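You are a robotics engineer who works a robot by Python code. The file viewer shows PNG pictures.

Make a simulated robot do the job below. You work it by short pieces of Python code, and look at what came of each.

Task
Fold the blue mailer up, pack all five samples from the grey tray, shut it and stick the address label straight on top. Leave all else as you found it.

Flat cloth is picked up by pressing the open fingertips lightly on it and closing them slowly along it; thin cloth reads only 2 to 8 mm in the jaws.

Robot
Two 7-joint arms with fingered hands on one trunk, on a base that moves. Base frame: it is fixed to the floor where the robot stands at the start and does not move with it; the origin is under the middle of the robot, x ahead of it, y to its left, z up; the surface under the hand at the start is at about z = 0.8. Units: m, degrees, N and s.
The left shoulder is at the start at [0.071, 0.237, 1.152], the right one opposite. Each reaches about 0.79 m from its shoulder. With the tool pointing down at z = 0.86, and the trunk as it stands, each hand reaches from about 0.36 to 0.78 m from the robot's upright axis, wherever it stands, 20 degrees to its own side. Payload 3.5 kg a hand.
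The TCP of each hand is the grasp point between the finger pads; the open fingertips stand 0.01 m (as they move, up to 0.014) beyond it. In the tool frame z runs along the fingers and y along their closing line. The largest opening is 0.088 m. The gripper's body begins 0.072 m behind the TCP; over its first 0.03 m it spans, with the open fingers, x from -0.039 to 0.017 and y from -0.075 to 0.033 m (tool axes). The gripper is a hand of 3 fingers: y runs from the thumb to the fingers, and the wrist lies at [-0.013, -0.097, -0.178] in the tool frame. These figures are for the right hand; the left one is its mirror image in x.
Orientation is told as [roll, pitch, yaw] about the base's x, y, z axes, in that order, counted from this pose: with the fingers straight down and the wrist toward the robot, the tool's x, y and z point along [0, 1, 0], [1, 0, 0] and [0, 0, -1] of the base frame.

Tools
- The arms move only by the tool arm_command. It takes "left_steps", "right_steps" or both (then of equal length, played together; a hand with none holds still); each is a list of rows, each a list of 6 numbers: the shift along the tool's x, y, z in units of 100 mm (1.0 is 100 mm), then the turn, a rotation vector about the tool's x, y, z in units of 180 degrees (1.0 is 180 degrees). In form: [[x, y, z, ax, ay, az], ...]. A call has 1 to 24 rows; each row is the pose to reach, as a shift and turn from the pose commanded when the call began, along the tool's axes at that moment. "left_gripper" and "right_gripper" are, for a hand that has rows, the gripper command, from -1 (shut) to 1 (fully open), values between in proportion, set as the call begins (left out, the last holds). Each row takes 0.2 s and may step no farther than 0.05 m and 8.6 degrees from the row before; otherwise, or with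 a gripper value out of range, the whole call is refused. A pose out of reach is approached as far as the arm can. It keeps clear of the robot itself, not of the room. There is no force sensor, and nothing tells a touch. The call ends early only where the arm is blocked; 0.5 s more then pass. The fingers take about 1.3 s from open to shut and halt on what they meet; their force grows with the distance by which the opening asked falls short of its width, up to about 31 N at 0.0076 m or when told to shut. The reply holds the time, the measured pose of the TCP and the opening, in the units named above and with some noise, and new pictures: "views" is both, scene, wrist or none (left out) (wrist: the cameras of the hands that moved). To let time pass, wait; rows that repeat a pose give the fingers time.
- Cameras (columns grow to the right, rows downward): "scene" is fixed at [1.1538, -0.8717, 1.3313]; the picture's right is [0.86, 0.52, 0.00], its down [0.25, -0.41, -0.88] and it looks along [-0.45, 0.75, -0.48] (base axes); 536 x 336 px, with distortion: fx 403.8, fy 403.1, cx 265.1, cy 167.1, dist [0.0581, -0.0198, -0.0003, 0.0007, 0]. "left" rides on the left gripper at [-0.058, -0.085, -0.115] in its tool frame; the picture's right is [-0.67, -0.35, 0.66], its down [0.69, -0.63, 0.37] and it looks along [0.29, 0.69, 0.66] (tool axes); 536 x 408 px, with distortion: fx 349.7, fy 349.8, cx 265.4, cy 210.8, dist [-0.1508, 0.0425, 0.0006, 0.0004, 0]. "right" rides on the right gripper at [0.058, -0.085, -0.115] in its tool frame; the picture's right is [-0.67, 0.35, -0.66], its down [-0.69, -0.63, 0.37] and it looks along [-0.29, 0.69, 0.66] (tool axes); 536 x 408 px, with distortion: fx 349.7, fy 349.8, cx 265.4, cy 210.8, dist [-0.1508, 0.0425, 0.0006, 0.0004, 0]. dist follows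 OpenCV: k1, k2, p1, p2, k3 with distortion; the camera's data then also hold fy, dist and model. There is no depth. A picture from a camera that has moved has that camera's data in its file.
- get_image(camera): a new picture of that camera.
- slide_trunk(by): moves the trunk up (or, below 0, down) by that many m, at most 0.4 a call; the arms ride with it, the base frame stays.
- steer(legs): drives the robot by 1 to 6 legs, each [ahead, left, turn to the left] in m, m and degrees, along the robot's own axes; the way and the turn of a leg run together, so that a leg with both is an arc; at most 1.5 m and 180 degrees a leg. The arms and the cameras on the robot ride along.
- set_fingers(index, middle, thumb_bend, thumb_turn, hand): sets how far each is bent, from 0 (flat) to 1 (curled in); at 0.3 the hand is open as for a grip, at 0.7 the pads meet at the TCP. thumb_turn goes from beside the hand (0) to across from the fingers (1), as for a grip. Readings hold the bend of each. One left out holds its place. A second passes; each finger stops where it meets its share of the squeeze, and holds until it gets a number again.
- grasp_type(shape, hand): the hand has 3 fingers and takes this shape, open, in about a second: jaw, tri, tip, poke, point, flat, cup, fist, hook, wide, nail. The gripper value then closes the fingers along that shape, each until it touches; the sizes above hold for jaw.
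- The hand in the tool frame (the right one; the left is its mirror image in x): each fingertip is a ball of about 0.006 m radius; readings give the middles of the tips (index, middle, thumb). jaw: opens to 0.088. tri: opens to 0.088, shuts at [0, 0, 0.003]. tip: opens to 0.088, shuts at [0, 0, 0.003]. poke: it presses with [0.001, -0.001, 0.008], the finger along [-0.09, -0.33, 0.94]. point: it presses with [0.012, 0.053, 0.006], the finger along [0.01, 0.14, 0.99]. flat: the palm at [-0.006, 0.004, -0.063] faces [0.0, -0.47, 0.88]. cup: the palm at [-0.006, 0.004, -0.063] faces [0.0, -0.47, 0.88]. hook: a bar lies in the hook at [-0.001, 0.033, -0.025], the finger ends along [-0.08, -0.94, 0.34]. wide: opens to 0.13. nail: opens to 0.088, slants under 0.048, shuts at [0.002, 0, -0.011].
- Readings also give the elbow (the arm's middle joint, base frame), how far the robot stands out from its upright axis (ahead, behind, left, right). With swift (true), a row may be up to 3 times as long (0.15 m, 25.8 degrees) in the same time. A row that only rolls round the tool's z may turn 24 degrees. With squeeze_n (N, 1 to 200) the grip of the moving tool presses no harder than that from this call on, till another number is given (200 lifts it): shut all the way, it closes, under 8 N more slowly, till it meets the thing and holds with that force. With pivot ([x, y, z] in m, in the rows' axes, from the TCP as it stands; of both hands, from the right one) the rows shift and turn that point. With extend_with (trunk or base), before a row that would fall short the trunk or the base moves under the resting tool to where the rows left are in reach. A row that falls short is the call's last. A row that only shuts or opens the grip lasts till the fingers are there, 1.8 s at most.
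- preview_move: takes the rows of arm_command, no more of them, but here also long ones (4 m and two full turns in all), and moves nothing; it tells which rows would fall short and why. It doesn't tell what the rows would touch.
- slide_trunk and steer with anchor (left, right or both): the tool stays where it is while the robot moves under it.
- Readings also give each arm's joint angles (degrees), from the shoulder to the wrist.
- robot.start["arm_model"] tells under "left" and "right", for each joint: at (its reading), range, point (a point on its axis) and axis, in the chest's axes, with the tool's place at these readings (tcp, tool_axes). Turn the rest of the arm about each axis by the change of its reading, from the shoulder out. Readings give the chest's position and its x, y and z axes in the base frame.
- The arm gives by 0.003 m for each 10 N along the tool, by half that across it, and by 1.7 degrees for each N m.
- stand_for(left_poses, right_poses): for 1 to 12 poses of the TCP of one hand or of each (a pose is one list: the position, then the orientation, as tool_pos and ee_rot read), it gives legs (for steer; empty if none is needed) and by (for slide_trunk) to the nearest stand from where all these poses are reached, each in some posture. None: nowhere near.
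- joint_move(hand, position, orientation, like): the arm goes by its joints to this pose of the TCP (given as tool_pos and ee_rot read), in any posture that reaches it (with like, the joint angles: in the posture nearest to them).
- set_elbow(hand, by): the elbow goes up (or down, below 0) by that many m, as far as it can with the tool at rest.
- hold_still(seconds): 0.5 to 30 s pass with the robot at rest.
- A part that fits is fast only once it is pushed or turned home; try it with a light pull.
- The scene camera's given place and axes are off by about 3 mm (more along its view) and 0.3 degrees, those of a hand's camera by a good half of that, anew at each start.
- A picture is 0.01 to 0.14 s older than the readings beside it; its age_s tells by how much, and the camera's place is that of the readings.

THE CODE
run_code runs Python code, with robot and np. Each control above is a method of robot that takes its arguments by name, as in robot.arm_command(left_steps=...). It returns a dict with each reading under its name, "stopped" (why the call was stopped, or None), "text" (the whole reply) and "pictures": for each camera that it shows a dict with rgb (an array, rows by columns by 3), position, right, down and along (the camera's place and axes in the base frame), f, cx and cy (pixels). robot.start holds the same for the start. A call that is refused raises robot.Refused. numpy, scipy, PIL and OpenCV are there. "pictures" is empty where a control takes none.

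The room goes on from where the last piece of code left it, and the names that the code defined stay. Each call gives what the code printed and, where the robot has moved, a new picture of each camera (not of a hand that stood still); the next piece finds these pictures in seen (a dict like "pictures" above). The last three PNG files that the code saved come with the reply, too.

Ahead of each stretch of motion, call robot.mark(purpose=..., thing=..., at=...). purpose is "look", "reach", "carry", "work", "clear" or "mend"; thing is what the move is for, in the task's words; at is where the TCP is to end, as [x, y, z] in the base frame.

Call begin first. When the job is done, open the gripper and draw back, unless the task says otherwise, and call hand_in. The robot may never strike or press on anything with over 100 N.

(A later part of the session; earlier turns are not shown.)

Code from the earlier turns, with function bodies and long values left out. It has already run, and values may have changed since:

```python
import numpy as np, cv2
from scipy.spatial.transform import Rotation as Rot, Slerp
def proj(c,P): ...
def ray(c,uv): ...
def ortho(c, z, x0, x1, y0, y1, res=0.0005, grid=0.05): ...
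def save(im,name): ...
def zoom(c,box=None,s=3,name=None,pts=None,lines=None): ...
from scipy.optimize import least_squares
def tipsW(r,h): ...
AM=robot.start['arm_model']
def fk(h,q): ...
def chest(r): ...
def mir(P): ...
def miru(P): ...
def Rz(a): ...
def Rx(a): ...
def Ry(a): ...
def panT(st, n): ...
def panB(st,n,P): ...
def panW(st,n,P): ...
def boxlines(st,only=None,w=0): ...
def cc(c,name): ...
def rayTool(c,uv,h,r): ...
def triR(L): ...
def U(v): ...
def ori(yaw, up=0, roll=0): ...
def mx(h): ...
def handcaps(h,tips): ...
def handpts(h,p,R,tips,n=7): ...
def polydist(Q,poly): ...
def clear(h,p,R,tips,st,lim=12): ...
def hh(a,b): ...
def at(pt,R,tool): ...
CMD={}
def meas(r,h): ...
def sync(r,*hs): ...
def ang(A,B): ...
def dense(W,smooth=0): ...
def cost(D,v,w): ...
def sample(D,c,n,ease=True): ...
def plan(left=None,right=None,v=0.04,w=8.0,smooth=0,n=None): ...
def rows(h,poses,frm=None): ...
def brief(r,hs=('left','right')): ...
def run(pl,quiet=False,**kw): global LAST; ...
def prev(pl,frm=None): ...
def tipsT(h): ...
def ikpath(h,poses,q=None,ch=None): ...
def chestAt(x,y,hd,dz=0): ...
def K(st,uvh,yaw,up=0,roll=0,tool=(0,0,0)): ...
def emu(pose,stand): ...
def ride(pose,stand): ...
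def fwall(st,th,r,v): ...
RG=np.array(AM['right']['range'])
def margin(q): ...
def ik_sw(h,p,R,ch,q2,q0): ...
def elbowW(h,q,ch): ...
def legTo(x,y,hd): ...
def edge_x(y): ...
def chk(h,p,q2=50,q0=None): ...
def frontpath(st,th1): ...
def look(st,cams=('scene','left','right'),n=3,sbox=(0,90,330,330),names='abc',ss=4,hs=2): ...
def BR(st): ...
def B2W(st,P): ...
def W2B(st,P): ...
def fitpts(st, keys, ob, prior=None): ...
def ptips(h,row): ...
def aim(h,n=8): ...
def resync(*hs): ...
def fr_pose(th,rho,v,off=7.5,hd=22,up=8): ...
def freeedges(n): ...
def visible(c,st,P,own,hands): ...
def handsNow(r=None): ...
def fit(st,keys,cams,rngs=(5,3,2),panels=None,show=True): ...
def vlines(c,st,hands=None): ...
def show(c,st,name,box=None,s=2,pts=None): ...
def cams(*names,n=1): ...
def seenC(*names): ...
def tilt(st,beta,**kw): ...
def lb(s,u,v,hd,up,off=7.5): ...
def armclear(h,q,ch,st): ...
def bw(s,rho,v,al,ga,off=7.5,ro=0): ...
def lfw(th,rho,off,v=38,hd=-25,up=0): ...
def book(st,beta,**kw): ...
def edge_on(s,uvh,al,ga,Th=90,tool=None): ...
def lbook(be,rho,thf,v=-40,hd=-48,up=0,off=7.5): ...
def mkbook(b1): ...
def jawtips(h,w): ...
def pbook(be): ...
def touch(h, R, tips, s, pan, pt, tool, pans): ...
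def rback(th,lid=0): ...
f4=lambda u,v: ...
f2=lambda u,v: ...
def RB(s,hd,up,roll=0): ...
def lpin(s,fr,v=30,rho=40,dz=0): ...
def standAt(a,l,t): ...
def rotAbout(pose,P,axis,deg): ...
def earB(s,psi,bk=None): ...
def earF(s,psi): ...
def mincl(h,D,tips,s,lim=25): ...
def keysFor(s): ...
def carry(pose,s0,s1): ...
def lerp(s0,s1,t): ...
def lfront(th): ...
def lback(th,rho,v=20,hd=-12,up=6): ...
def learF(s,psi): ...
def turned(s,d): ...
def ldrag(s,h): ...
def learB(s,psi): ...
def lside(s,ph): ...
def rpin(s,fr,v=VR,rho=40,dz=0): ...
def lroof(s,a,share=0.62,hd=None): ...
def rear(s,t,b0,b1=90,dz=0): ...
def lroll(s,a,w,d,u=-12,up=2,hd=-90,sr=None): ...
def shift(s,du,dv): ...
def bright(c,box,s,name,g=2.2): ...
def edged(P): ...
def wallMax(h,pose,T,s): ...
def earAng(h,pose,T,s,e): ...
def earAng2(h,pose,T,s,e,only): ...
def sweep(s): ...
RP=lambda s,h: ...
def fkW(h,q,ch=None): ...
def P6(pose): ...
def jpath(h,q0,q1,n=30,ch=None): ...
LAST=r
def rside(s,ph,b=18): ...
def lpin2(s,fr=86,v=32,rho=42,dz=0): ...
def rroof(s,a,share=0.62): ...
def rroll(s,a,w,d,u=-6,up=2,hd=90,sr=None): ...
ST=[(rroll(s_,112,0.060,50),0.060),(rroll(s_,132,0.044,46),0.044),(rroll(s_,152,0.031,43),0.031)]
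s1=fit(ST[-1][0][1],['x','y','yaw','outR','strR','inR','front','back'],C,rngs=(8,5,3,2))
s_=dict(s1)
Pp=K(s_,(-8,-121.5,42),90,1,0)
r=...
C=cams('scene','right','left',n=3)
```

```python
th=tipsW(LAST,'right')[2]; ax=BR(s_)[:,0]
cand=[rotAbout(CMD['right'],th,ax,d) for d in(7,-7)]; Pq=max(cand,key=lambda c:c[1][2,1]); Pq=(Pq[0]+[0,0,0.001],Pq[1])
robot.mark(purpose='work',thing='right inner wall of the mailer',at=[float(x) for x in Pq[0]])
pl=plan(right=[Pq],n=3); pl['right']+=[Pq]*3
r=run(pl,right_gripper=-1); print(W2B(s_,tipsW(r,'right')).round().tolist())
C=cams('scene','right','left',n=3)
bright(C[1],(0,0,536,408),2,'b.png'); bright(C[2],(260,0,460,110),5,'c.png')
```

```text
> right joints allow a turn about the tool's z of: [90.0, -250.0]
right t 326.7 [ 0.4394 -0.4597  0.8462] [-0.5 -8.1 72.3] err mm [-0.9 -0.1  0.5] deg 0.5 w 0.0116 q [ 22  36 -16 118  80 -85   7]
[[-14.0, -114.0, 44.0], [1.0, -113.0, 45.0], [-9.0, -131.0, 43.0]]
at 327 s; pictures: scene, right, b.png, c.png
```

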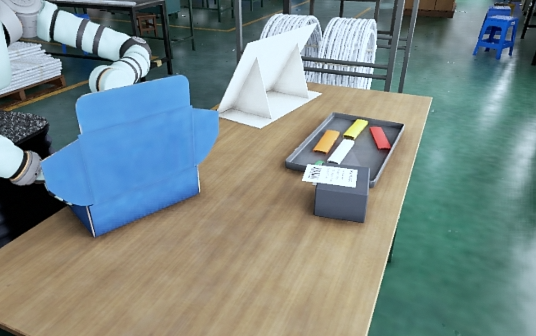

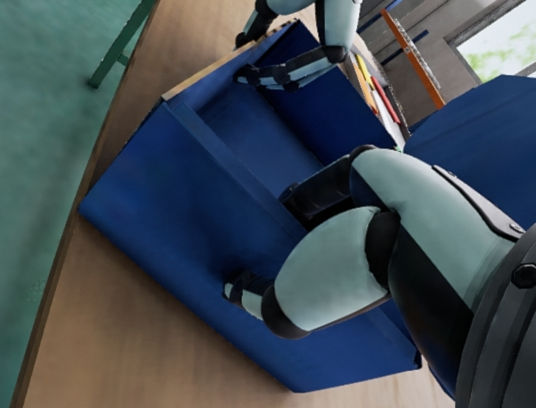

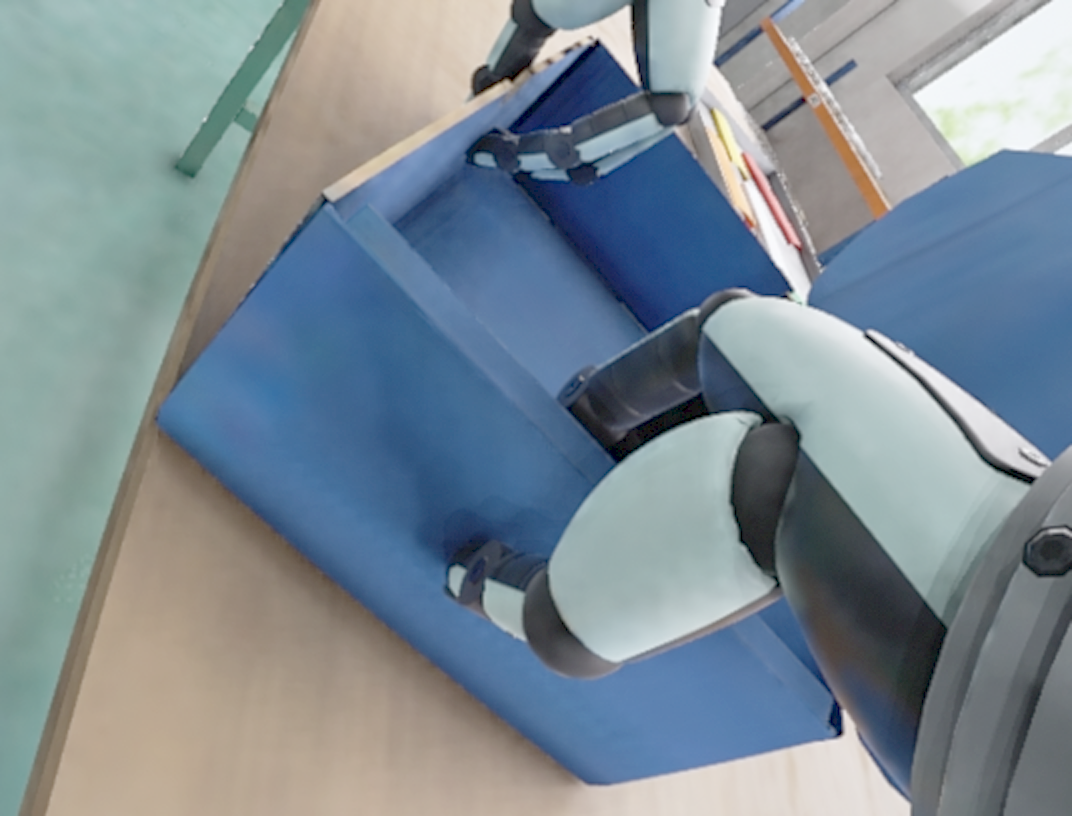

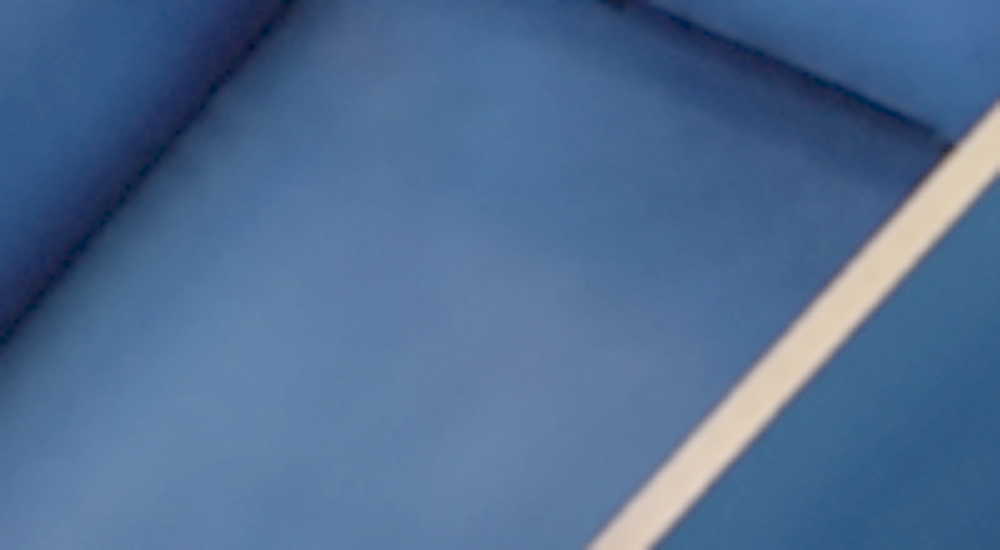

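```python
p,R=CMD['right']
cand=[rotAbout((p,R),p,ax,d) for d in(15,-15)]; Pd=min(cand,key=lambda c:c[1][2,1]); Pd=(Pd[0]+[0,0,-0.009],Pd[1])
pl=plan(right=[Pd],n=5); print(prev(pl)); pl['right']+=[Pd]
robot.mark(purpose='work',thing='right tabs of the mailer',at=[float(x) for x in Pd[0]])
r=run(pl); print(W2B(s_,tipsW(r,'right')).round().tolist())
C=cams('scene','right','left',n=3)
bright(C[1],(0,0,536,408),2,'b.png'); bright(C[2],(260,0,460,110),5,'c.png')
```

```text
every row is in reach
right fingertips at the last pose, as now bent (base frame): [[0.437, -0.451, 0.834], [0.451, -0.454, 0.834], [0.437, -0.467, 0.837]]
  > right joints allow a turn about the tool's z of: [110.0, -260.0]
right t 328.0 [ 0.4402 -0.459   0.8438] [-0.4  6.2 72. ] err mm [-0.1  0.6  7.1] deg 0.9 w 0.0119 q [ 33  38 -26 114  84 -99  23]
[[-13.0, -114.0, 40.0], [1.0, -113.0, 41.0], [-8.0, -129.0, 42.0]]
at 328 s; pictures: scene, right, b.png, c.png
```

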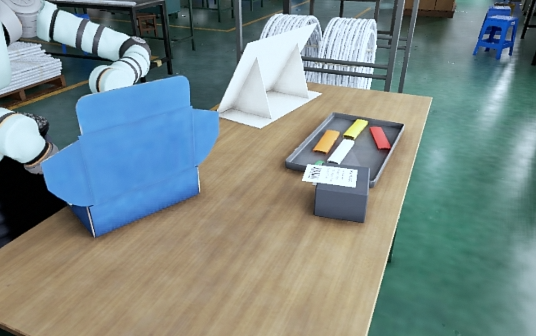

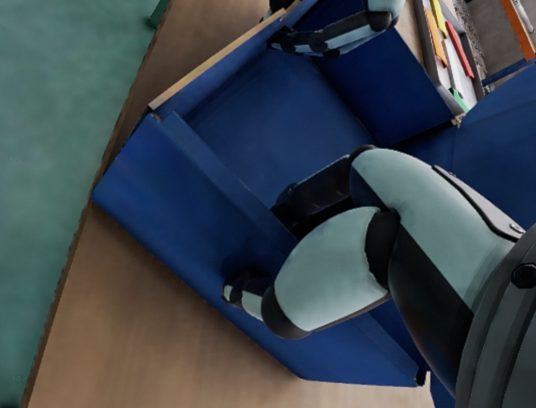

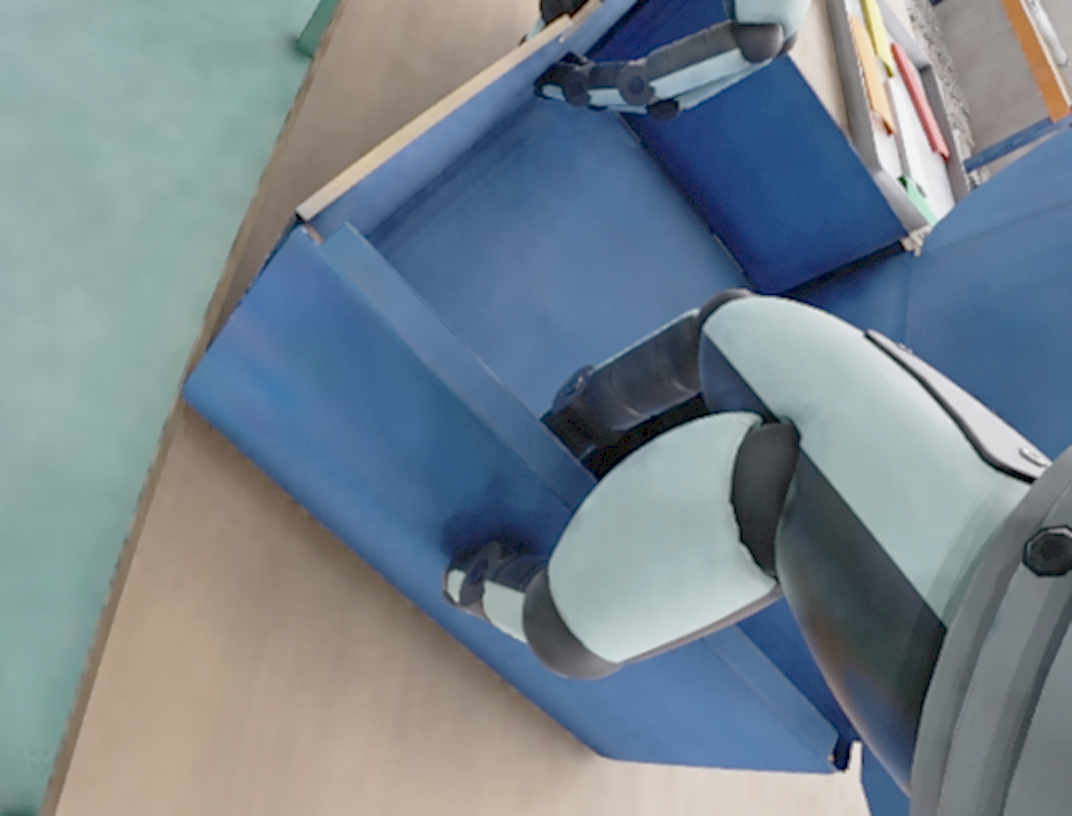

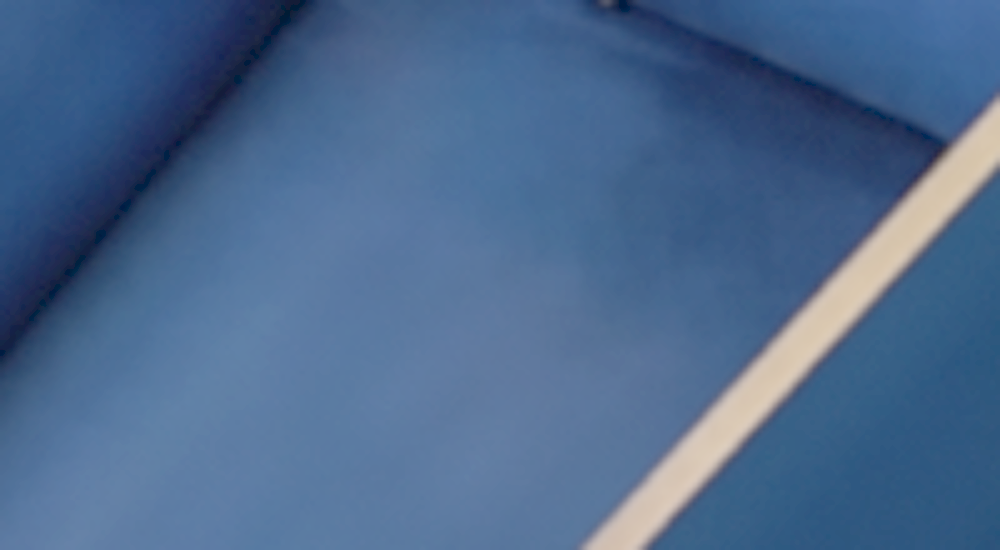

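```python
cs=cams('scene',n=10)[0]
im=ortho(cs,0.812,0.66,1.0,-0.22,0.44,res=0.0006,grid=0.05); save(im,'a.png')
bright(cs,(0,0,180,300),3,'b.png',g=2.2)
zoom(cs,(205,15,420,230),5,'c.png')
print(robot.start['text'])
```

```text
time: 0.0
left_tool_pos: [0.5244, 0.0913, 1.0057]
left_ee_rot: [0.1, 0.0, 0.0]
left_grip_width: 0.0877
left_shape: jaw
left_bend: [0.3, 0.3, 0.3, 0.97]
left_fingertips: [[-0.0044, 0.0485, 0.002], [0.0093, 0.05, 0.0031], [-0.0002, -0.0504, 0.0012]]
left_joint angles: [66.4, 35.7, -36.3, 111.6, 88.2, -134.7, 110.4]
left_elbow: [0.3355, 0.3408, 1.0468]
right_tool_pos: [0.3895, -0.4023, 1.0969]
right_ee_rot: [0.2, 0.1, -0.1]
right_grip_width: 0.0873
right_shape: jaw
right_bend: [0.3, 0.3, 0.3, 0.97]
right_fingertips: [[0.0049, 0.049, 0.0016], [-0.0095, 0.0502, 0.003], [-0.0002, -0.0504, 0.001]]
right_joint angles: [40.9, 139.2, -36.2, 126.9, 126.7, -41.2, 32.1]
right_elbow: [0.0148, -0.4541, 1.3532]
trunk travel left (down, up): [-0.225, 0.23]
robot x, y, heading: [-0.0007, 0.0022, 0.3]
stands out: [0.588, 0.23, 0.411, 0.528]
chest position: [0.0151, -0.0005, 1.1485]
chest axes: [[0.9898, 0.0001, -0.1422], [0.0, 1.0, 0.0009], [0.1422, -0.0009, 0.9898]]
at 328 s; pictures: a.png, b.png, c.png
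```

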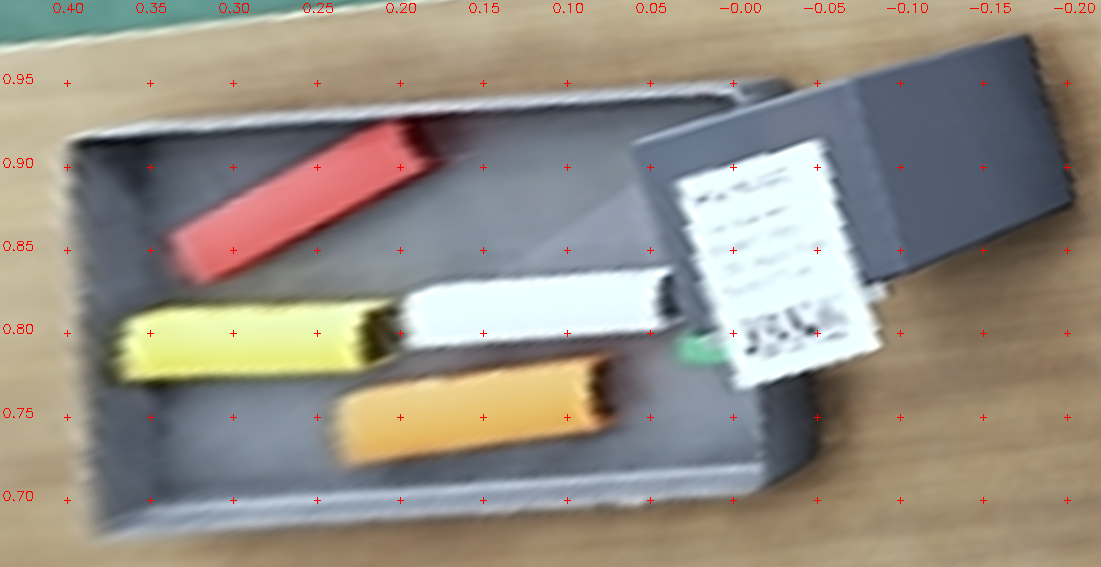

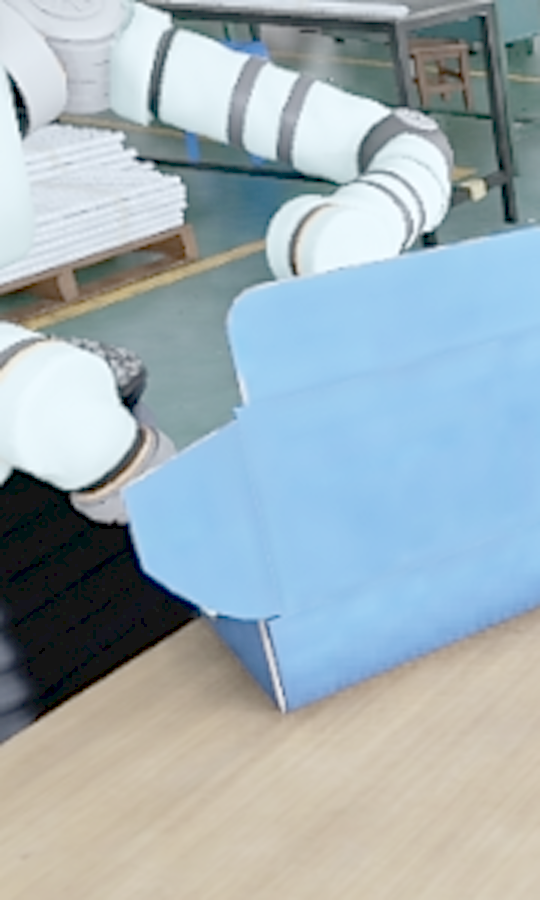

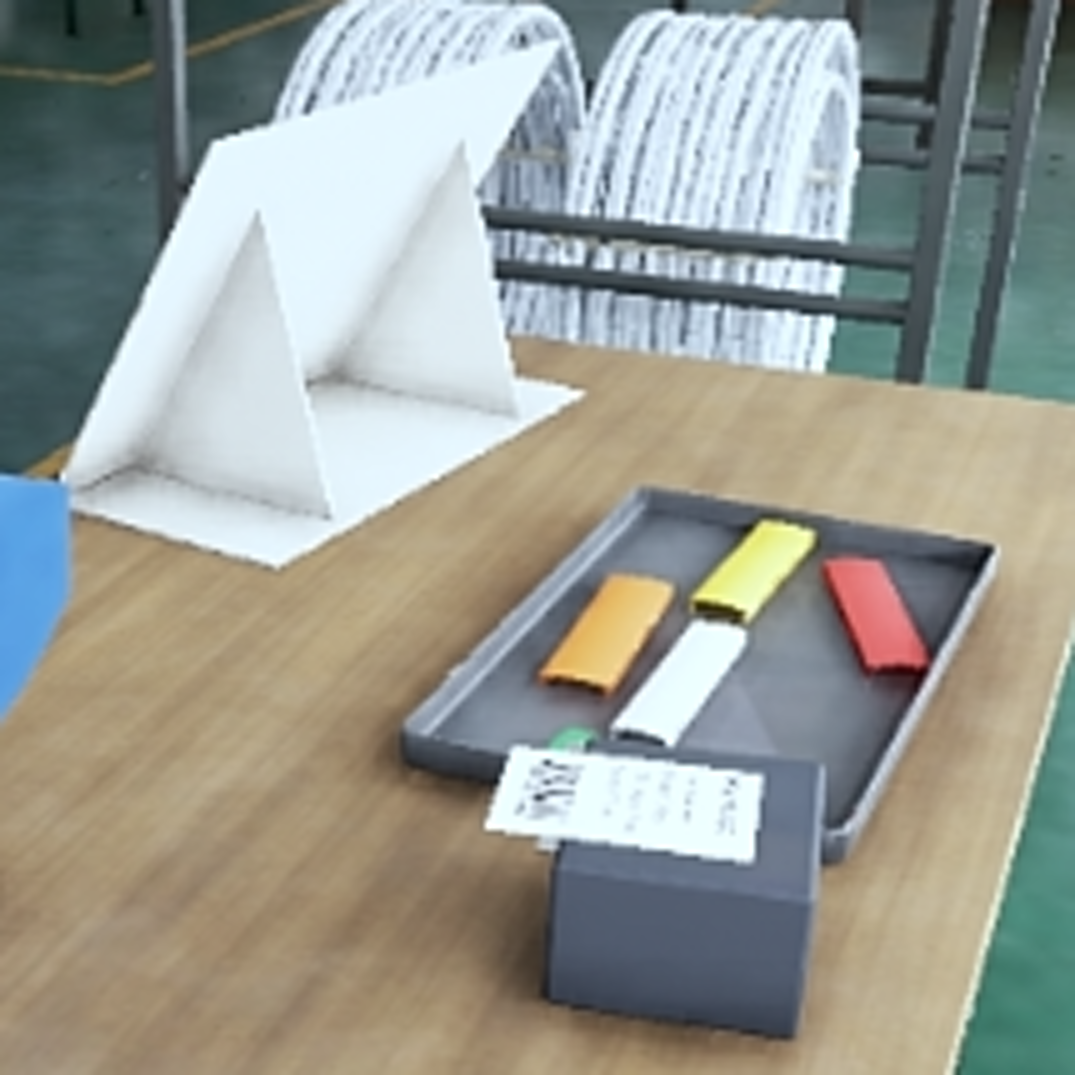

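```python
x_,y_,hd_=LAST['robot x, y, heading']
def hline(uv):
    t,d=ray(cs,uv); o=Rz(-hd_)@(t-[x_,y_,0]); d=Rz(-hd_)@d[0]; return o,d
for name,uv in(('L',(48.5,125)),('L2',(56,150)),('R',(5,212)),('R2',(12,237))):
    o,d=hline(uv); print(name,[(round(a,2),round(float(o[1]+d[1]*(a-o[0])/d[0]),3),round(float(o[2]+d[2]*(a-o[0])/d[0]),3)) for a in(0.05,0.1,0.15,0.2,0.25)])
m=AM['right']; P=np.array(m['point']); print(P.round(3)); print(np.linalg.norm(P[3]-P[1]),np.linalg.norm(P[5]-P[3]))
SM={'orange':((0.754,0.161),8),'white':((0.8145,0.119),4),'yellow':((0.796,0.293),3),'red':((0.881,0.259),25.5),'green':((0.855,0.015),93)}
for h in('left','right'):
    poses=[[*c,0.812,0,0,(a if k!='green' or h=='right' else a-180)] for k,(c,a) in SM.items()]
    o=robot.stand_for(**{h+'_poses':poses}); print(h,o['text'] if o else None)
    if o:
        x,y,hd=x_,y_,hd_
        for a,l,t in o['legs']:
            d=Rz(hd+t/2)@[a,l,0]; x+=d[0];y+=d[1];hd+=t
        print(x,y,hd)
```

```text
L [(0.05, 0.236, 0.818), (0.1, 0.186, 0.845), (0.15, 0.136, 0.871), (0.2, 0.086, 0.897), (0.25, 0.036, 0.924)]
L2 [(0.05, 0.237, 0.73), (0.1, 0.187, 0.761), (0.15, 0.137, 0.792), (0.2, 0.087, 0.823), (0.25, 0.037, 0.853)]
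R [(0.05, 0.001, 0.646), (0.1, -0.037, 0.681), (0.15, -0.075, 0.716), (0.2, -0.113, 0.752), (0.25, -0.15, 0.787)]
R2 [(0.05, -0.006, 0.561), (0.1, -0.044, 0.601), (0.15, -0.081, 0.64), (0.2, -0.119, 0.68), (0.25, -0.156, 0.719)]
[[ 0.037 -0.172  0.001]
 [ 0.05  -0.238  0.006]
 [ 0.018 -0.3    0.063]
 [-0.028 -0.453  0.203]
 [ 0.068 -0.454  0.205]
 [ 0.254 -0.413  0.168]
 [ 0.293 -0.413  0.129]]
0.30255996099946864 0.28733689286271613
left legs: [[0.3, 0.15, 0.0], [0.0, 0.0, -30.0]]
by: -0.1
0.22331745703156405 -0.2159161042432691 -14.3
right legs: [[0.375, 0.45, 0.0], [0.0, 0.0, 15.0]]
by: -0.1
0.21433920422079086 0.09318645313286433 30.7
at 328 s; pictures: scene
```

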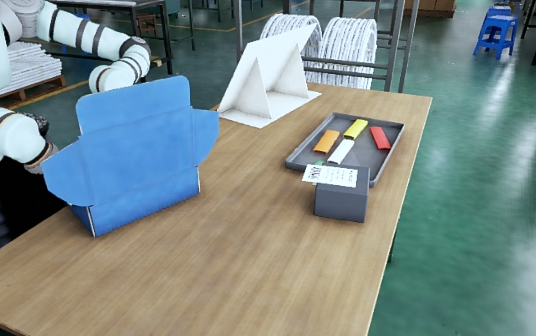

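```python
from scipy.spatial import cKDTree
def quad(a,b,c,d,n=30):
    a,b,c,d=map(np.array,(a,b,c,d)); s,t=np.meshgrid(np.linspace(0,1,n),np.linspace(0,1,n)); s=s.ravel()[:,None];t=t.ravel()[:,None]
    return (a*(1-s)+b*s)*(1-t)+(d*(1-s)+c*s)*t
STP=np.vstack([quad((0.327,0.17,0.8),(0.36,0.588,0.8),(0.513,0.573,1.065),(0.48,0.155,1.065),50),quad((0.327,0.17,0.803),(0.522,0.153,0.803),(0.556,0.571,0.803),(0.36,0.588,0.803)),quad((0.335,0.24,0.8),(0.52,0.225,0.8),(0.455,0.23,1.01),(0.455,0.23,1.01))])
STT=cKDTree(STP)
def armpts(h,q,ch):
    pts=fkW(h,q,ch)[2]; return np.vstack([np.linspace(pts[1],pts[3],12),np.linspace(pts[3],pts[5],12)]),pts
def stclear(h,q,ch): return float(STT.query(armpts(h,q,ch)[0])[0].min()-0.055)
def ik_el(h,pose,ch,zel,q0):
    cp,cR=ch; pc=cR.T@(pose[0]-cp); Rc_=cR.T@pose[1]
    def f(q):
        pp,RR,pts,_=fk(h,q); return np.r_[pc-pp,0.25*Rot.from_matrix(Rc_@RR.T).as_rotvec(),0.02*((cR@pts[3]+cp)[2]-zel)]
    s=least_squares(f,np.clip(q0,RG[:,0]+3,RG[:,1]-3),bounds=(RG[:,0]+2,RG[:,1]-2),max_nfev=80); return s.x,np.linalg.norm(s.fun[:6])
def pickpose(k,z=0.812,da=0,off=0):
    c,a=SM[k]; a=a-180 if k=='green' else a
    return (np.array([*c,z])+Rz(a)@[0,off,0],ori(a+da,0,0))
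for stand,dz in(((0.107,-0.2,-40),0),((0.107,-0.2,-40),-0.07),((0.115,-0.24,-42),-0.07),((0.12,-0.17,-50),0)):
    chs=chestAt(*stand,dz); print(stand,dz,'shoulder',fkW('left',np.zeros(7),chs)[2][1].round(3))
    for k in SM:
        pose=pickpose(k,off=-0.01 if k in('yellow','red') else 0); out=[]
        for zel in(0.85,1.02+dz/2):
            q,e=ik_el('left',pose,chs,zel,[60,60,-60,60,60,-80,20]); out.append((q.round().astype(int).tolist(),round(e,3),fkW('left',q,chs)[2][3].round(2).tolist(),round(stclear('left',q,chs),3)))
        print('  ',k,*out)
```

```text
(0.107, -0.2, -40) 0 shoulder [ 0.302 -0.049  1.144]
   orange ([89, 114, -145, 94, 10, -14, 133], np.float64(0.0), [0.5, 0.16, 1.23], 0.049) ([89, 114, -145, 94, 10, -14, 133], np.float64(0.0), [0.5, 0.16, 1.23], 0.049)
   white ([12, 32, 57, 84, 47, -91, 19], np.float64(0.0), [0.45, 0.06, 0.9], 0.062) ([-15, 62, 23, 83, 65, -62, 45], np.float64(0.0), [0.44, 0.19, 1.02], -0.046)
   yellow ([6, 48, 72, 56, 58, -82, -8], np.float64(0.0), [0.46, 0.13, 0.96], -0.006) ([-16, 60, 41, 55, 85, -59, 1], np.float64(0.0), [0.43, 0.2, 1.02], -0.051)
   red ([26, 55, 65, 34, 23, -65, 14], np.float64(0.0), [0.54, 0.08, 1.01], 0.049) ([13, 66, 23, 33, 60, -56, 29], np.float64(0.0), [0.52, 0.12, 1.03], 0.001)
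   green ([47, 67, -47, 11, 162, -98, -77], np.float64(0.006), [0.59, 0.03, 1.07], 0.102) ([47, 67, -47, 11, 162, -98, -77], np.float64(0.006), [0.59, 0.03, 1.07], 0.102)
(0.107, -0.2, -40) -0.07 shoulder [ 0.302 -0.049  1.074]
   orange ([3, 125, -64, 100, 162, 8, -16], np.float64(0.0), [0.49, 0.13, 1.22], 0.047) ([3, 125, -64, 100, 162, 8, -16], np.float64(0.0), [0.49, 0.13, 1.22], 0.047)
   white ([112, 119, -145, 89, 79, -26, 59], np.float64(0.0), [0.49, 0.17, 1.15], 0.02) ([112, 119, -145, 89, 79, -26, 59], np.float64(0.0), [0.49, 0.17, 1.15], 0.02)
   yellow ([14, 50, 83, 64, 53, -100, -4], np.float64(0.0), [0.49, 0.11, 0.9], 0.038) ([-23, 65, 47, 63, 90, -66, 10], np.float64(0.0), [0.42, 0.21, 0.99], -0.047)
   red ([28, 56, 68, 46, 25, -80, 18], np.float64(0.0), [0.55, 0.08, 0.94], 0.069) ([7, 70, 29, 45, 64, -69, 37], np.float64(0.0), [0.51, 0.15, 0.99], -0.001)
   green ([46, 58, 52, 28, 83, -130, -51], np.float64(0.0), [0.59, 0.03, 0.99], 0.108) ([42, 62, 30, 28, 103, -122, -52], np.float64(0.0), [0.58, 0.04, 0.99], 0.094)
(0.115, -0.24, -42) -0.07 shoulder [ 0.315 -0.096  1.074]
   orange ([48, 126, -107, 96, 162, 2, -25], np.float64(0.0), [0.48, 0.12, 1.21], 0.037) ([48, 126, -107, 96, 162, 2, -25], np.float64(0.0), [0.48, 0.12, 1.21], 0.037)
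   white ([114, 127, -145, 85, 89, -27, 41], np.float64(0.0), [0.47, 0.15, 1.14], 0.005) ([114, 127, -145, 85, 89, -27, 41], np.float64(0.0), [0.47, 0.15, 1.14], 0.005)
   yellow ([9, 56, 90, 53, 53, -96, -11], np.float64(0.0), [0.5, 0.09, 0.93], 0.054) ([-24, 64, 54, 52, 93, -69, -2], np.float64(0.0), [0.44, 0.17, 0.99], -0.049)
   red ([23, 63, 75, 35, 26, -74, 11], np.float64(0.0), [0.56, 0.06, 0.97], 0.089) ([8, 70, 44, 34, 59, -68, 23], np.float64(0.0), [0.53, 0.1, 0.99], 0.046)
   green ([42, 64, 58, 22, 81, -131, -57], np.float64(0.0), [0.6, 0.0, 1.0], 0.135) ([40, 66, 48, 21, 91, -128, -57], np.float64(0.0), [0.6, 0.01, 1.01], 0.13)
(0.12, -0.17, -50) 0 shoulder [ 0.338 -0.055  1.144]
   orange ([-64, 129, -30, 99, 124, 40, 30], np.float64(0.0), [0.6, 0.04, 1.25], 0.107) ([-64, 129, -30, 99, 124, 40, 30], np.float64(0.0), [0.6, 0.04, 1.25], 0.107)
   white ([44, 114, -108, 93, 162, 13, -23], np.float64(0.0), [0.57, 0.12, 1.24], 0.113) ([43, 114, -107, 93, 162, 13, -23], np.float64(0.0), [0.57, 0.12, 1.24], 0.113)
   yellow ([-6, 40, 85, 66, 62, -87, -5], np.float64(0.0), [0.47, 0.13, 0.94], 0.002) ([-33, 50, 54, 66, 85, -59, 5], np.float64(0.0), [0.43, 0.21, 1.02], -0.048)
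   red ([-1, 52, 63, 52, 44, -71, 28], np.float64(0.0), [0.52, 0.12, 0.98], 0.024) ([-20, 67, 29, 51, 71, -53, 44], np.float64(0.0), [0.52, 0.17, 1.05], -0.035)
   green ([27, 51, 68, 42, 84, -131, -52], np.float64(0.0), [0.59, 0.02, 0.99], 0.111) ([11, 63, 29, 41, 120, -106, -57], np.float64(0.0), [0.58, 0.08, 1.02], 0.06)
at 328 s; pictures: none, as the robot has not moved
```

```python
def pickpose(k,z=0.812,da=0,off=0,up=0):
    c,a=SM[k]
    return (np.array([*c,z])+Rz(a)@[0,off,0],ori(a+da,up,0))
for stand,dz,bx in(((0.085,0.085,46),-0.06,(0.58,-0.31,-38)),((0.10,0.03,55),-0.06,(0.60,-0.30,-35))):
    chs=chestAt(*stand,dz); print(stand,dz,'shoulder',fkW('right',np.zeros(7),chs)[2][1].round(3),'D',edged(np.array([stand[0],stand[1],0])).round())
    sb=dict(s_,x=bx[0],y=bx[1],yaw=bx[2],outR=90,strR=88,inR=92)
    tg={k:pickpose(k,off=-0.015 if k in('yellow','red') else 0) for k in SM}
    tg['boxF']=K(sb,(-32,0,12),0); tg['boxB']=K(sb,(22,0,12),0); tg['boxUp']=K(sb,(-20,0,110),0); tg['yUp']=pickpose('yellow',z=0.9)
    for k,pose in tg.items():
        out=[]
        for zel in(0.9,1.02):
            q,e=ik_el('right',pose,chs,zel,[30,40,-10,100,60,-80,20]); out.append((q.round().astype(int).tolist(),round(float(e),3),fkW('right',q,chs)[2][3].round(2).tolist(),round(stclear('right',q,chs),3)))
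        print('  ',k,*out)
```

```text
(0.085, 0.085, 46) -0.06 shoulder [ 0.294 -0.044  1.084] D -232.0
   orange ([25, 48, -3, 103, 57, -110, 87], 0.0, [0.53, -0.1, 0.9], 0.137) ([37, 75, -36, 104, 67, -89, 104], 0.0, [0.58, -0.14, 1.02], 0.137)
   white ([26, 47, 6, 91, 52, -103, 75], 0.0, [0.53, -0.1, 0.9], 0.172) ([34, 75, -31, 92, 67, -82, 93], 0.0, [0.57, -0.15, 1.02], 0.186)
   yellow ([47, 27, 1, 74, 33, -106, 78], 0.0, [0.52, 0.05, 0.9], 0.079) ([63, 57, -55, 75, 67, -90, 104], 0.0, [0.6, -0.01, 1.02], 0.116)
   red ([58, 26, 29, 49, 24, -80, 21], 0.0, [0.55, 0.08, 0.94], 0.062) ([63, 56, -47, 50, 74, -61, 46], 0.0, [0.6, -0.0, 1.02], 0.114)
   green ([49, 52, 47, 32, 80, -125, -49], 0.0, [0.59, -0.06, 0.99], 0.146) ([44, 69, -18, 32, 136, -99, -56], 0.0, [0.59, -0.11, 1.02], 0.17)
   boxF ([-41, 17, 62, 134, 62, -104, 78], 0.0, [0.2, -0.27, 0.9], 0.224) ([-62, 32, 50, 133, 58, -84, 94], 0.0, [0.2, -0.34, 1.02], 0.229)
   boxB ([-37, 24, 65, 122, 63, -102, 73], 0.0, [0.24, -0.28, 0.9], 0.223) ([-60, 38, 52, 122, 61, -80, 88], 0.0, [0.24, -0.34, 1.02], 0.229)
   boxUp ([-33, 27, 81, 135, 92, -137, 91], 0.0, [0.27, -0.29, 0.9], 0.221) ([-59, 34, 72, 135, 84, -105, 93], 0.0, [0.22, -0.34, 1.02], 0.228)
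   yUp ([59, 15, 20, 76, 19, -117, 66], 0.0, [0.51, 0.13, 0.93], 0.021) ([64, 53, -36, 76, 70, -109, 102], 0.0, [0.6, 0.01, 1.02], 0.103)
(0.1, 0.03, 55) -0.06 shoulder [ 0.326 -0.065  1.084] D -223.0
   orange ([19, 50, 1, 107, 59, -115, 96], 0.0, [0.56, -0.12, 0.9], 0.14) ([27, 77, -27, 108, 68, -95, 112], 0.0, [0.61, -0.15, 1.02], 0.14)
   white ([18, 49, 10, 97, 55, -108, 84], 0.0, [0.56, -0.12, 0.9], 0.188) ([21, 78, -19, 98, 67, -87, 101], 0.0, [0.61, -0.16, 1.02], 0.196)
   yellow ([43, 33, 0, 78, 38, -111, 88], 0.0, [0.56, 0.03, 0.9], 0.098) ([58, 62, -51, 79, 69, -94, 111], 0.0, [0.63, -0.02, 1.02], 0.132)
   red ([51, 28, 33, 59, 24, -86, 27], 0.0, [0.56, 0.07, 0.92], 0.085) ([55, 64, -43, 59, 72, -64, 57], 0.0, [0.63, -0.03, 1.02], 0.141)
   green ([36, 47, 57, 54, 90, -137, -32], 0.0, [0.59, -0.07, 0.93], 0.163) ([17, 77, -5, 53, 139, -87, -50], 0.0, [0.6, -0.17, 1.02], 0.2)
   boxF ([-44, 7, 64, 140, 61, -105, 79], 0.0, [0.22, -0.29, 0.9], 0.224) ([-64, 21, 51, 139, 57, -88, 95], 0.0, [0.22, -0.35, 1.01], 0.228)
   boxB ([-41, 15, 67, 129, 63, -103, 76], 0.0, [0.26, -0.3, 0.9], 0.223) ([-64, 29, 53, 128, 60, -82, 91], 0.0, [0.26, -0.36, 1.02], 0.228)
   boxUp ([-37, 20, 85, 142, 95, -139, 96], 0.0, [0.29, -0.31, 0.9], 0.222) ([-63, 25, 75, 142, 84, -107, 96], 0.0, [0.24, -0.36, 1.02], 0.228)
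   yUp ([56, 18, 23, 79, 19, -122, 71], 0.0, [0.52, 0.12, 0.92], 0.042) ([59, 58, -33, 79, 73, -114, 109], 0.0, [0.62, 0.0, 1.02], 0.12)
at 328 s; pictures: none, as the robot has not moved
```

```python
s_=fit(dict(s_,outR=90,strR=88,inR=92),['x','y','yaw','front','back'],cams('scene','right','left',n=2))
sT=dict(s_,x=0.60,y=-0.39,yaw=-28.)
mL,mR=meas(LAST,'left'),meas(LAST,'right')
L0=(np.r_[CMD['left'][0][:2],mL[0][2]+0.0015],CMD['left'][1]); R0p=(np.r_[CMD['right'][0][:2],mR[0][2]+0.0015],CMD['right'][1])
n=8; ts=np.cumsum([0.5,1,1.2,1.2,1.2,1.1,0.8,0.4]); ts/=ts[-1]
pl={'left':[L0]+[carry(L0,s_,lerp(s_,sT,t)) for t in ts],'right':[R0p]+[carry(R0p,s_,lerp(s_,sT,t)) for t in ts]}
print(prev(pl))
robot.mark(purpose='carry',thing='blue mailer',at=[float(x) for x in pl['right'][-1][0]])
r=run(pl)
C=cams('scene','right','left',n=3)
s1=fit(sT,['x','y','yaw','front','back'],C,rngs=(8,5,3,2))
show(C[0],s1,'a.png',(30,50,300,320),3); bright(C[2],(260,0,460,110),5,'c.png')
print(W2B(s1,meas(r,'left')[0]),W2B(s1,meas(r,'right')[0]))
```

```text
{'x': (0.4846, 0.4), 'y': (-0.3466, 0.6), 'yaw': (-18.0, 0.2), 'front': (89.3, 0.4), 'back': (84.7, 0.2)} n 194 med 0.52
every row is in reach
left fingertips at the last pose, as now bent (base frame): [[0.545, -0.329, 0.842], [0.552, -0.316, 0.842], [0.539, -0.32, 0.844]]
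right fingertips at the last pose, as now bent (base frame): [[0.535, -0.486, 0.844], [0.548, -0.491, 0.845], [0.532, -0.501, 0.845]]
  > left joints allow a turn about the tool's z of: [40.0, -90.0]
  > right joints allow a turn about the tool's z of: [140.0, -130.0]
left t 330.4 [ 0.5457 -0.3236  0.8437] [ -0.1   9.8 -30.5] err mm [ 0.9 -0.2 -0.8] deg 0.3 w 0.0 q [ 76  19 -61  63  83 -74  31]
right t 330.4 [ 0.5371 -0.4936  0.8443] [ 0.1  6.5 62.4] err mm [ 0.4 -0.1 -1. ] deg 0.5 w 0.0099 q [ 39  39 -20  97  85 -96  16]
{'x': (0.6004, 0.4), 'y': (-0.3892, 0.4), 'yaw': (-27.7, 0.1), 'front': (88.6, 0.4), 'back': (84.8, 0.2)} n 191 med 0.45
[-78.9433  32.6242  41.9   ] [  -7.4321 -121.843    42.5   ]
at 330 s; pictures: scene, right, left, a.png, c.png
```

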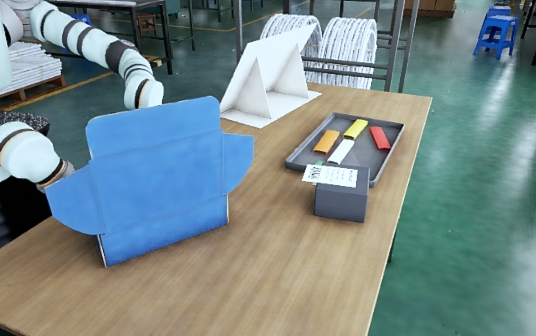

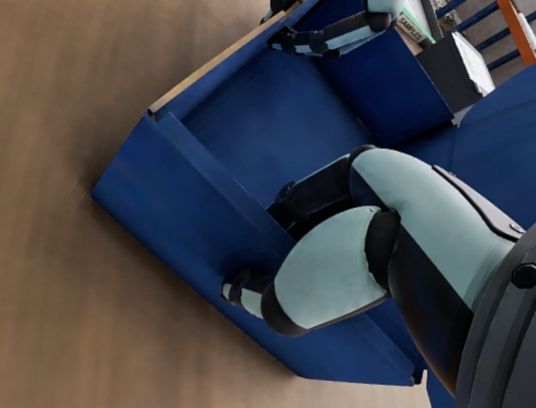

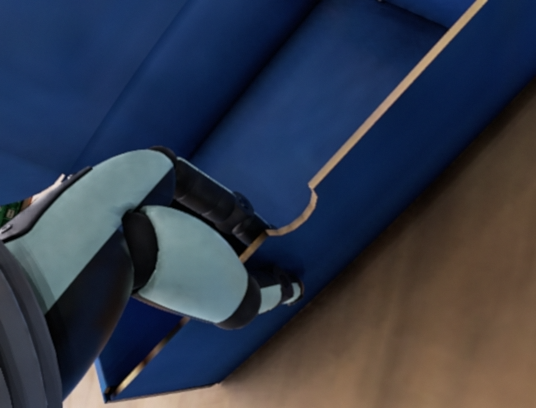

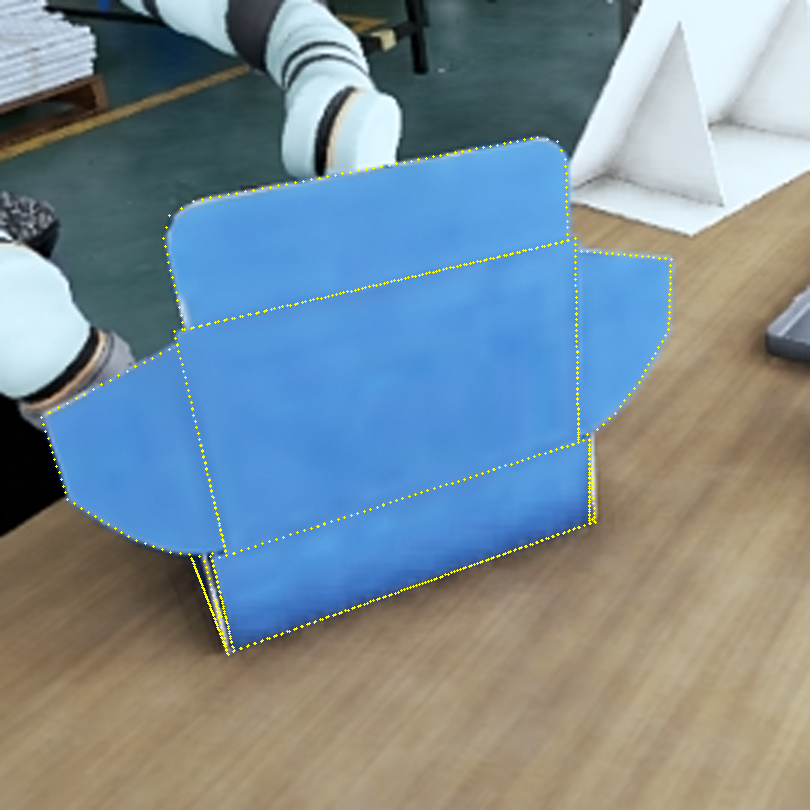

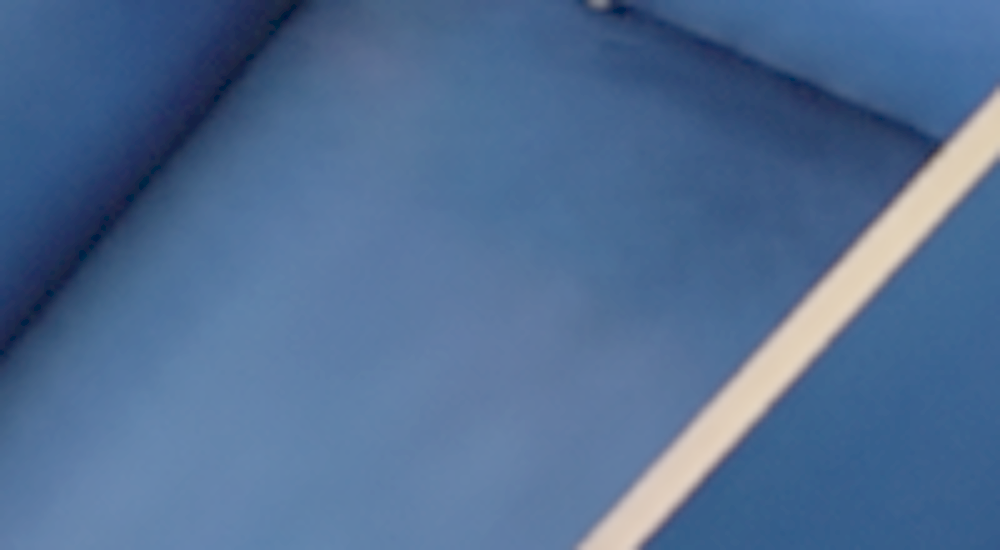

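```python
s_=dict(s1)
pL,RL=CMD['left']; pR,RR=CMD['right']
Lup=K(s_,(-92,34,112),-2,-4,0)
robot.mark(purpose='clear',thing='blue mailer',at=[float(x) for x in Lup[0]])
pl=plan(left=[(pL+[0,0,0.035],RL),Lup],v=0.03,smooth=4)
pl['left']=[(pL,RL),(pL,RL),(pL+[0,0,0.002],RL)]+pl['left']; pl['right']=[(pR,RR)]*len(pl['left'])
r=run(pl,left_gripper=2*0.032/0.088-1,right_gripper=2*0.034/0.088-1)
C=cams('scene','right','left',n=5)
s1=fit(s_,['x','y','yaw','front','back','outR'],C,rngs=(5,3,2))
bright(C[2],(300,0,536,150),4,'c.png'); bright(C[1],(0,0,536,408),2,'b.png')
print(proj(C[2],B2W(s1,[(40,-117,1.5),(-40,-117,1.5)])))
```

```text
> left joints allow a turn about the tool's z of: [60.0, -110.0]
  > right joints allow a turn about the tool's z of: [140.0, -130.0]
left t 333.4 [ 0.5348 -0.3169  0.9135] [  0.    4.  -30.1] err mm [ 0.  -0.6 -0.3] deg 0.4 w 0.0329 q [ 77  27 -58  79  83 -77  40]
right t 333.4 [ 0.5359 -0.496   0.8446] [ 0.   6.6 62.4] err mm [-0.8 -2.5 -0.7] deg 0.4 w 0.0327 q [ 39  39 -20  97  85 -96  16]
{'x': (0.5989, 0.4), 'y': (-0.389, 0.3), 'yaw': (-27.5, 0.1), 'front': (90.0, 0.5), 'back': (84.8, 0.2), 'outR': (88.3, 0.6)} n 225 med 0.48
[[405.5792  63.1615]
 [482.5899 103.4182]]
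at 333 s; pictures: scene, right, left, c.png, b.png
```

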